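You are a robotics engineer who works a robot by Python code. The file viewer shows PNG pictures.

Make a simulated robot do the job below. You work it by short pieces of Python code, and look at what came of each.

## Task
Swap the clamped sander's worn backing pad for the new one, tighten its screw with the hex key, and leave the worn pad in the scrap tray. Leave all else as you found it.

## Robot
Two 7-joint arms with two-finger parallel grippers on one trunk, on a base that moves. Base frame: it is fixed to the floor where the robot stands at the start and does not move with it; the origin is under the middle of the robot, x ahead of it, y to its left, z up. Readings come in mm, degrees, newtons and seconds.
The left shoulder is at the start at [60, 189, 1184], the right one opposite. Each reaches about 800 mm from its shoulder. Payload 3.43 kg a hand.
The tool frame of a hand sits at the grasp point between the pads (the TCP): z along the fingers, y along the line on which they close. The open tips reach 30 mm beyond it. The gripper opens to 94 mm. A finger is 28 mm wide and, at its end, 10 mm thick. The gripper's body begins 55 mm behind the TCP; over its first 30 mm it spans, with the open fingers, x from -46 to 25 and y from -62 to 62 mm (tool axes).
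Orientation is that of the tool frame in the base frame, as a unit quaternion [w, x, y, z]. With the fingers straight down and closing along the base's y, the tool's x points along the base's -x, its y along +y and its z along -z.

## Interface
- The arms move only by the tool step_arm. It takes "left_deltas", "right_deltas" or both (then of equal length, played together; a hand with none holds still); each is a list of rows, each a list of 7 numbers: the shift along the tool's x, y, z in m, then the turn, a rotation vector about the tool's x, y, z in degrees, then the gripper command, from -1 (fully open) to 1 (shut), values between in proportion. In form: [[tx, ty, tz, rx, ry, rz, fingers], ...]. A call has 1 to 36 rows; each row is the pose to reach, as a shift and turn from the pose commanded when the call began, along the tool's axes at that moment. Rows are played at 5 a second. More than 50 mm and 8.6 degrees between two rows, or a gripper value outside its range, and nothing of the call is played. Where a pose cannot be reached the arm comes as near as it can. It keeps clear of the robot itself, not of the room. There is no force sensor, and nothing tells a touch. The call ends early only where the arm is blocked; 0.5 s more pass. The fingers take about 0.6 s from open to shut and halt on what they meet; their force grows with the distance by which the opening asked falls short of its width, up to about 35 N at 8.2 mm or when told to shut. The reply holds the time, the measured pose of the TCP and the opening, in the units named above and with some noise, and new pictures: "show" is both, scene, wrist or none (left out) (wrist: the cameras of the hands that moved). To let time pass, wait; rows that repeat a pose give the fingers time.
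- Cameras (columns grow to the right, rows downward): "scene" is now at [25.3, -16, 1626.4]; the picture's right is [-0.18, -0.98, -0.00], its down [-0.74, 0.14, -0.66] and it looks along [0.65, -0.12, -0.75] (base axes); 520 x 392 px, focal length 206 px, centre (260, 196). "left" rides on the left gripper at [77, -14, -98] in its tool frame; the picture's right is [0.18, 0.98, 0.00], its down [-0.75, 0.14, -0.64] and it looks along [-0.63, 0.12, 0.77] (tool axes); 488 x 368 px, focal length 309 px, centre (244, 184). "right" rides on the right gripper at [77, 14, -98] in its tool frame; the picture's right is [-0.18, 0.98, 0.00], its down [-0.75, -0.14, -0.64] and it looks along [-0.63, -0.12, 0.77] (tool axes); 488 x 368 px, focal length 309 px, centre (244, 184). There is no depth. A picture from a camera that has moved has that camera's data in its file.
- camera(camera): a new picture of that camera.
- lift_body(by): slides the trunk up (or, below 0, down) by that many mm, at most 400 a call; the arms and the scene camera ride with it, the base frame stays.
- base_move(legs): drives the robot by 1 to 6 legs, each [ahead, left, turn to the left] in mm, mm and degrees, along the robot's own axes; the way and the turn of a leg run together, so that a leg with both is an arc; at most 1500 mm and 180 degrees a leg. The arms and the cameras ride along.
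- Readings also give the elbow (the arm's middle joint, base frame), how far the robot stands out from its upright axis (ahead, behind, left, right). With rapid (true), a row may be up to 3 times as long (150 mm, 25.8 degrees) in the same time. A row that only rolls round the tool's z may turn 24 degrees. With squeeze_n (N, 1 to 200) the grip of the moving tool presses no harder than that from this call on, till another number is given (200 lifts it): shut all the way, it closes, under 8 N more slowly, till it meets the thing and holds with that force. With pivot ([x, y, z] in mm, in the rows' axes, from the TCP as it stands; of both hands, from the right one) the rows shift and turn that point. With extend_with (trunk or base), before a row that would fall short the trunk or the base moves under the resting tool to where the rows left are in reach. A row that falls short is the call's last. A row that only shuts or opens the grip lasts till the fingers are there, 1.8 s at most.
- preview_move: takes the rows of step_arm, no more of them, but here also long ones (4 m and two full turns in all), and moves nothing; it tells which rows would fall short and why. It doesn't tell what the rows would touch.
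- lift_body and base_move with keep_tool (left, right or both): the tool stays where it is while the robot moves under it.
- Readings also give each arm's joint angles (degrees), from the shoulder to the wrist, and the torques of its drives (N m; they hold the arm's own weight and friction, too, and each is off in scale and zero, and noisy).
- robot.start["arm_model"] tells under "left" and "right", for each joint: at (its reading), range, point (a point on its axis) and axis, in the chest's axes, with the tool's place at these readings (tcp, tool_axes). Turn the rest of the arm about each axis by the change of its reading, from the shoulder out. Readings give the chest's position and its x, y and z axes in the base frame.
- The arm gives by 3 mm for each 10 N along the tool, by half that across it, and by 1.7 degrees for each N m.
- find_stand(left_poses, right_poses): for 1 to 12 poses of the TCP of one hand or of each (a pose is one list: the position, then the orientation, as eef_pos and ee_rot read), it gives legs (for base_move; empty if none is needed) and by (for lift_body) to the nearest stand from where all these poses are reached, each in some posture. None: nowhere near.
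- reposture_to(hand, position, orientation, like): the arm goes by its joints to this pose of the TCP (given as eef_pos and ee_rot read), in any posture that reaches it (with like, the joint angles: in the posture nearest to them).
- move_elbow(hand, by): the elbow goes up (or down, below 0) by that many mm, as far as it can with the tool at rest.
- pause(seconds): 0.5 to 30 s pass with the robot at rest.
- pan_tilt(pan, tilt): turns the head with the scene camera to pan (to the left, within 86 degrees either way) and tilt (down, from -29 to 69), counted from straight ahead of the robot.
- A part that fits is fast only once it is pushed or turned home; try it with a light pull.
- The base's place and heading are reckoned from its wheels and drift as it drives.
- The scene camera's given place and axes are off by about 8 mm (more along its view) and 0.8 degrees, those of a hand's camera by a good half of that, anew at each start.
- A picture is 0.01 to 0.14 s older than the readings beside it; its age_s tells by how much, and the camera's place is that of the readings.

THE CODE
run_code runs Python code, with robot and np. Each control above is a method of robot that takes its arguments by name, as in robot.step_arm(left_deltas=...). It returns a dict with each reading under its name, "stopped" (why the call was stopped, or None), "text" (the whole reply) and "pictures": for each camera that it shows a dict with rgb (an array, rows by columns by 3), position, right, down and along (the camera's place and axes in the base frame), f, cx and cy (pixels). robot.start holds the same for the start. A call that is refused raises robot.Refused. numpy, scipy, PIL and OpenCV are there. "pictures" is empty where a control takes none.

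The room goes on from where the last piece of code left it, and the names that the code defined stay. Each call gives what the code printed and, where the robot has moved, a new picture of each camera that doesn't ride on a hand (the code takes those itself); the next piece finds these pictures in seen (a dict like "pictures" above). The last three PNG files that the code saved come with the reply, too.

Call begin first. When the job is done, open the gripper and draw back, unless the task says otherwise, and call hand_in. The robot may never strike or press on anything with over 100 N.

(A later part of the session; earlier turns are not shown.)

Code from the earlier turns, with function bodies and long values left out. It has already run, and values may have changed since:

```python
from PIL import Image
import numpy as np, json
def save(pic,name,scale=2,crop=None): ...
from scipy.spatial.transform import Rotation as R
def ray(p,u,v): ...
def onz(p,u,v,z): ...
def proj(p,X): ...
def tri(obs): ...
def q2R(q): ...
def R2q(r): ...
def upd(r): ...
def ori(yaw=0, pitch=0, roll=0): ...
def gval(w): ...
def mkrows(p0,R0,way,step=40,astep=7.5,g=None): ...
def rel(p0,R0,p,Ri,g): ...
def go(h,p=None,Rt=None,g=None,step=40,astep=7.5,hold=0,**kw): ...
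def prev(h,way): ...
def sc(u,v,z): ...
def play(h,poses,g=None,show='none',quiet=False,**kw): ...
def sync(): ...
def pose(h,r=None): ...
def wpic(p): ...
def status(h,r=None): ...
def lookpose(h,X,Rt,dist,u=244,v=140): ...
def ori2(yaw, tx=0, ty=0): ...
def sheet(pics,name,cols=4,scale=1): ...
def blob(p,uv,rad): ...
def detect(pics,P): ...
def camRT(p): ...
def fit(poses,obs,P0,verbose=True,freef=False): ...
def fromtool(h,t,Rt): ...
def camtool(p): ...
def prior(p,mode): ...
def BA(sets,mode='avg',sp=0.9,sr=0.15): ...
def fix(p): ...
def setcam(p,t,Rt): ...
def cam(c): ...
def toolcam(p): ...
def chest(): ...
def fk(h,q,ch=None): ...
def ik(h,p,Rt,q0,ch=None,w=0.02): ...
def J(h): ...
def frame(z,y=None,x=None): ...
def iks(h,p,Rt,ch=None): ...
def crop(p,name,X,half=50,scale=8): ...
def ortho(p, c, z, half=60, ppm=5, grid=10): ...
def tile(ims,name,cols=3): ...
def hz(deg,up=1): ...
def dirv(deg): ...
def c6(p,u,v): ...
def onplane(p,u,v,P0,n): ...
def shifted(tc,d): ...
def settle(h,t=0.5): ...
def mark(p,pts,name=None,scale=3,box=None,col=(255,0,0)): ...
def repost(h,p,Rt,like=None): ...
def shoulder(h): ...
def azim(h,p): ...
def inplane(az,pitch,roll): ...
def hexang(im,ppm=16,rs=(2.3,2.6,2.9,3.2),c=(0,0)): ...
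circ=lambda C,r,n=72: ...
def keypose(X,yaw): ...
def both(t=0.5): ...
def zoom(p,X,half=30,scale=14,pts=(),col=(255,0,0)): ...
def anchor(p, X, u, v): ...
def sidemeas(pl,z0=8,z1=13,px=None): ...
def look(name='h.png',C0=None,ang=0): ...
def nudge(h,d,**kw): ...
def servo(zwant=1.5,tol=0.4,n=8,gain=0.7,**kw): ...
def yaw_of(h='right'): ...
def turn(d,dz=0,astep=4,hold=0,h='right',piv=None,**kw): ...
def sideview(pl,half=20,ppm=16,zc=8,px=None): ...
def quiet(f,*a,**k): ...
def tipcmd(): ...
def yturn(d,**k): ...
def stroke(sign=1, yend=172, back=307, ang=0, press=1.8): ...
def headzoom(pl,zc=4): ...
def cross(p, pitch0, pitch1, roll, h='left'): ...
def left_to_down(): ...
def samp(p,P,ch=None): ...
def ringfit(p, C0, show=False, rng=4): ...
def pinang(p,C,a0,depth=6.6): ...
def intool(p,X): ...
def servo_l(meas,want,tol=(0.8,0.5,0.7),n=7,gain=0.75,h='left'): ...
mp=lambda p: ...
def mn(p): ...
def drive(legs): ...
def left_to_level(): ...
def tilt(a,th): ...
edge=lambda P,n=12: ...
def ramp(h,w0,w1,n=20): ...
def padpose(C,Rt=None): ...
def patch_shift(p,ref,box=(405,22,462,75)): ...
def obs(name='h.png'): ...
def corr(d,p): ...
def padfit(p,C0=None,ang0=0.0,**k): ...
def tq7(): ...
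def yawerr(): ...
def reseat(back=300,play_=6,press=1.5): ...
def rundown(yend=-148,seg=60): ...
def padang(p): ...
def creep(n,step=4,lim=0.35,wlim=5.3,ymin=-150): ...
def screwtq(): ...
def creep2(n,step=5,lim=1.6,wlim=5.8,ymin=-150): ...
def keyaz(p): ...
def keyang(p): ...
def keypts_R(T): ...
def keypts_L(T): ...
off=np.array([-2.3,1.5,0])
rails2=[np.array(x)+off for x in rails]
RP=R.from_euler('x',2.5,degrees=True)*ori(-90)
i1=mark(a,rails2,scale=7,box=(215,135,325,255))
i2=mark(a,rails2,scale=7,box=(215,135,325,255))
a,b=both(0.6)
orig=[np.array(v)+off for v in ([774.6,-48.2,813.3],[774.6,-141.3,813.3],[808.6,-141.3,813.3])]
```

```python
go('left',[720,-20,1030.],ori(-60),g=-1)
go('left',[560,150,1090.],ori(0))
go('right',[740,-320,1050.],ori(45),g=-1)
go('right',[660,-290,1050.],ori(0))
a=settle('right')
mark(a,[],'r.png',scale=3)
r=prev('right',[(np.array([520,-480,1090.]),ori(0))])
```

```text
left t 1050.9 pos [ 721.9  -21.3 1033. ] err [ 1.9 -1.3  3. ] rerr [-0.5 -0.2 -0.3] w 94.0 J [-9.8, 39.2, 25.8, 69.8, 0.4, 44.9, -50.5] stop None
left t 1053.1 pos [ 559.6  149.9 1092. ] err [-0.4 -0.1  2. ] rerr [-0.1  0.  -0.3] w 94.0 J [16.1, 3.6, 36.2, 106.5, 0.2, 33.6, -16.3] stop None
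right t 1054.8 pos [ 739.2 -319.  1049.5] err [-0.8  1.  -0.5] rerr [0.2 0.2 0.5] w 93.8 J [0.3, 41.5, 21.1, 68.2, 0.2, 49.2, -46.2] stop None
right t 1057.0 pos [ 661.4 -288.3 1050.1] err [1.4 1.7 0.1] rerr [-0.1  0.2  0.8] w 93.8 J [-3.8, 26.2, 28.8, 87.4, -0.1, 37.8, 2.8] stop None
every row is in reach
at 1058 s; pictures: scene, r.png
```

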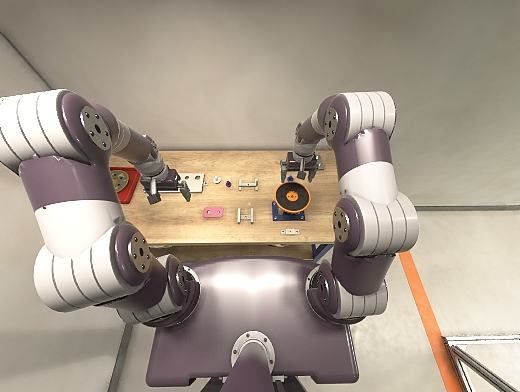

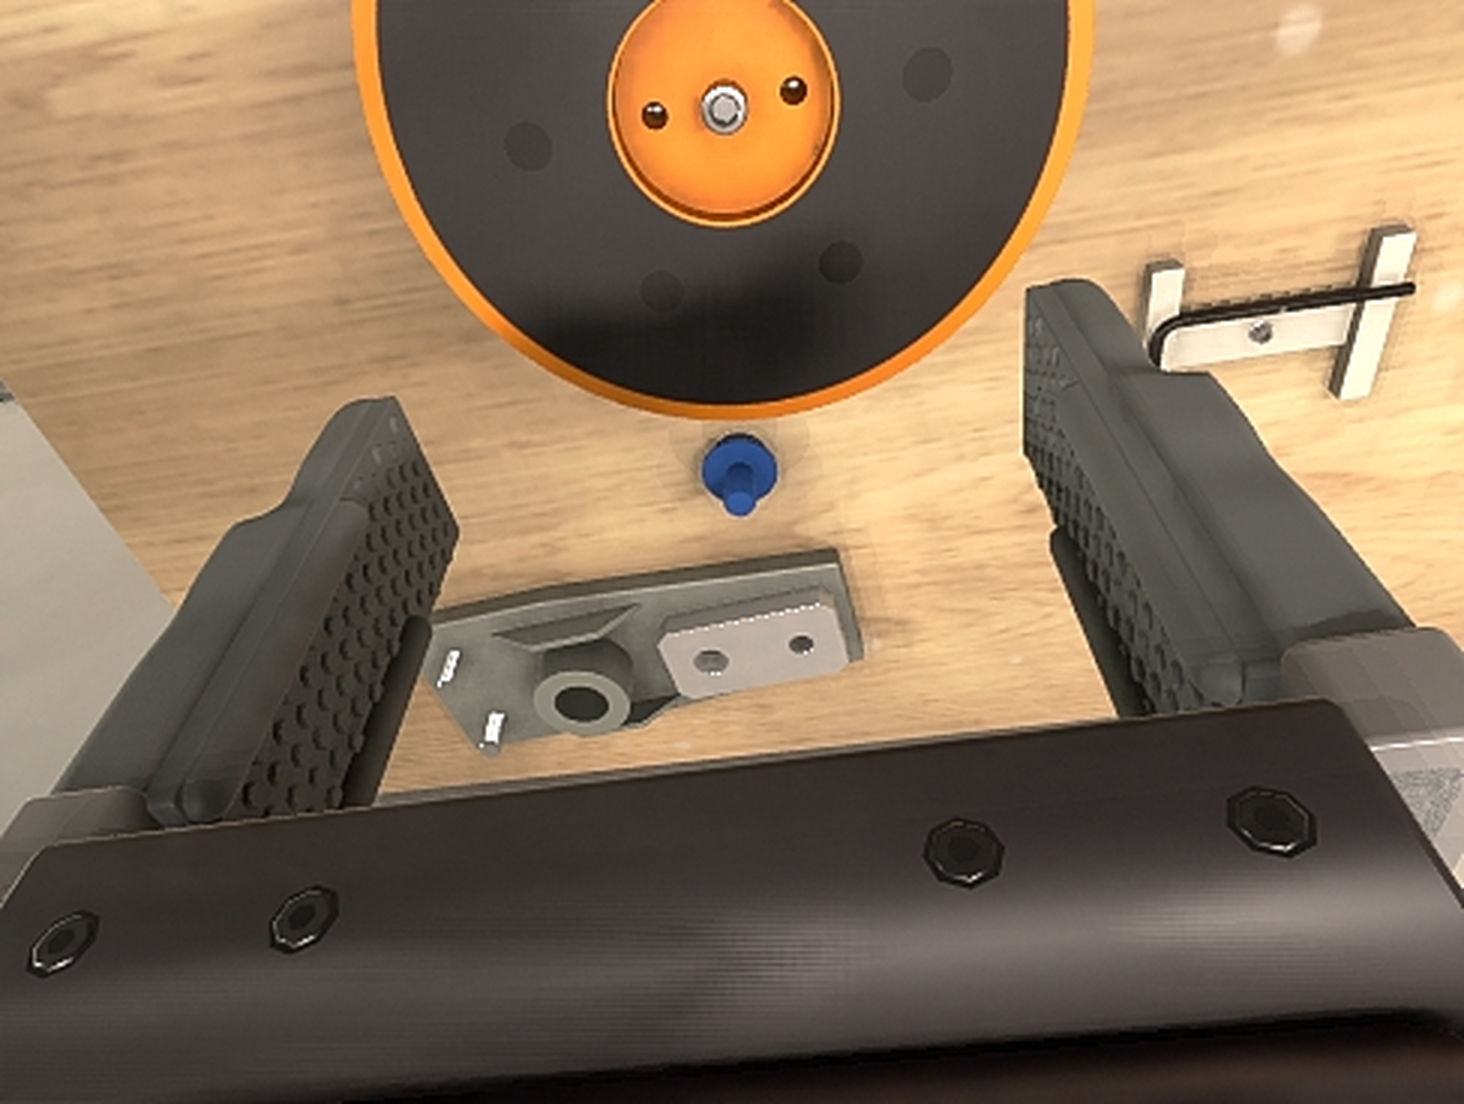

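```python
go('right',[520,-480,1090.],ori(0))
r=prev('left',[(np.array([420,330,1090.]),ori(30))])
if 'every row' in r['text']: go('left',[420,330,1090.],ori(30))
upd(robot.pause(seconds=3))
s=cam('scene')
s0=robot.start['pictures']['scene'] if 'pictures' in robot.start else None
ims=[mark(s,[],scale=5,box=(50,130,380,260))]
if s0 is not None: ims.append(np.array(Image.fromarray(s0['rgb'].astype(np.uint8)[80:290,60:460]).resize((1650,866),Image.LANCZOS)))
tile(ims,'f.png',1)
status('left'); status('right')
```

```text
right t 1059.2 pos [ 522.5 -479.1 1089.9] err [ 2.5  0.9 -0.1] rerr [ 0.2 -0.   0.4] w 93.8 J [31.0, 6.8, 32.7, 108.4, 0.3, 32.3, -32.0] stop None
every row is in reach
left t 1061.0 pos [ 420.5  331.3 1088.9] err [ 0.5  1.3 -1.1] rerr [-0.1 -0.1 -0.2] w 94.0 J [57.9, 3.0, 38.0, 105.6, 0.4, 33.4, -28.2] stop None
left t 1064.0 pos [ 420.2  331.5 1089.2] err [ 0.2  1.5 -0.8] rerr [ 0.  -0.1 -0.2] w 94.0 J [57.9, 2.9, 38.0, 105.7, 0.2, 33.3, -28.0] stop None
right t 1064.0 pos [ 522.7 -480.2 1089.8] err [ 2.7 -0.2 -0.2] rerr [0.  0.2 0.5] w 93.8 J [30.9, 6.8, 32.6, 108.3, -0.2, 32.4, -31.4] stop None
at 1064 s; pictures: scene, f.png
```

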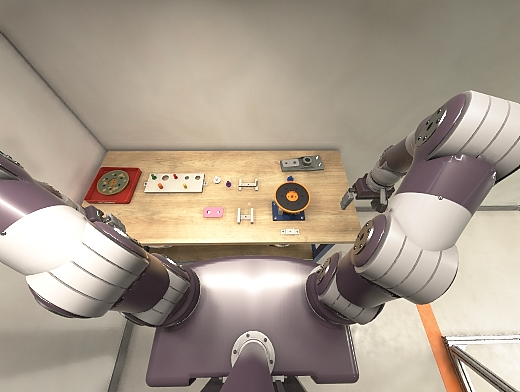

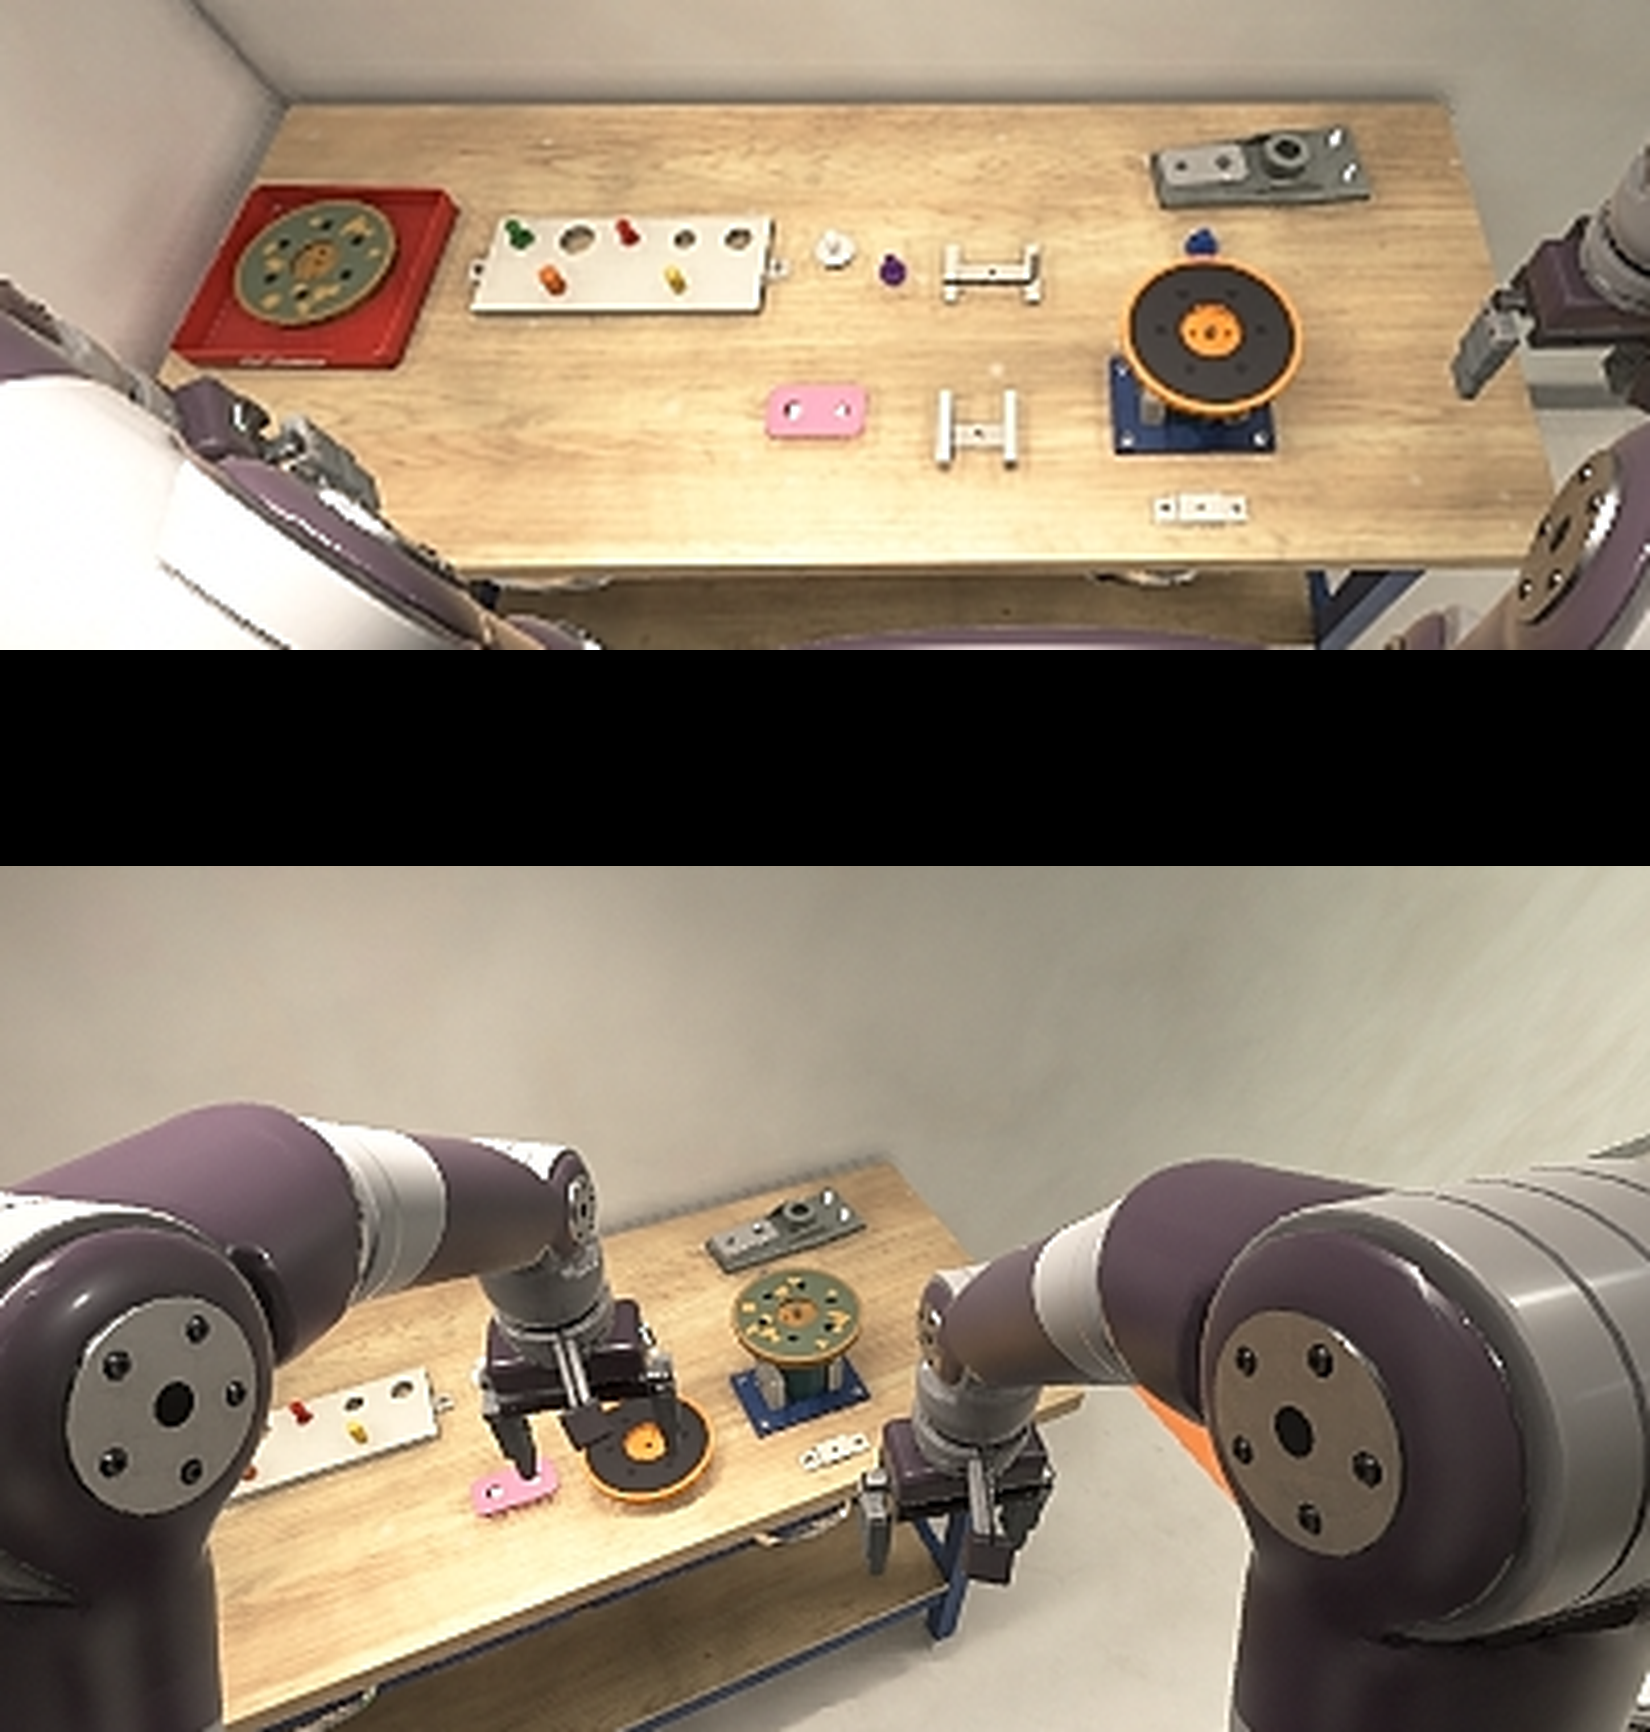

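Request:
hand_in()

```text
Handed in.
```

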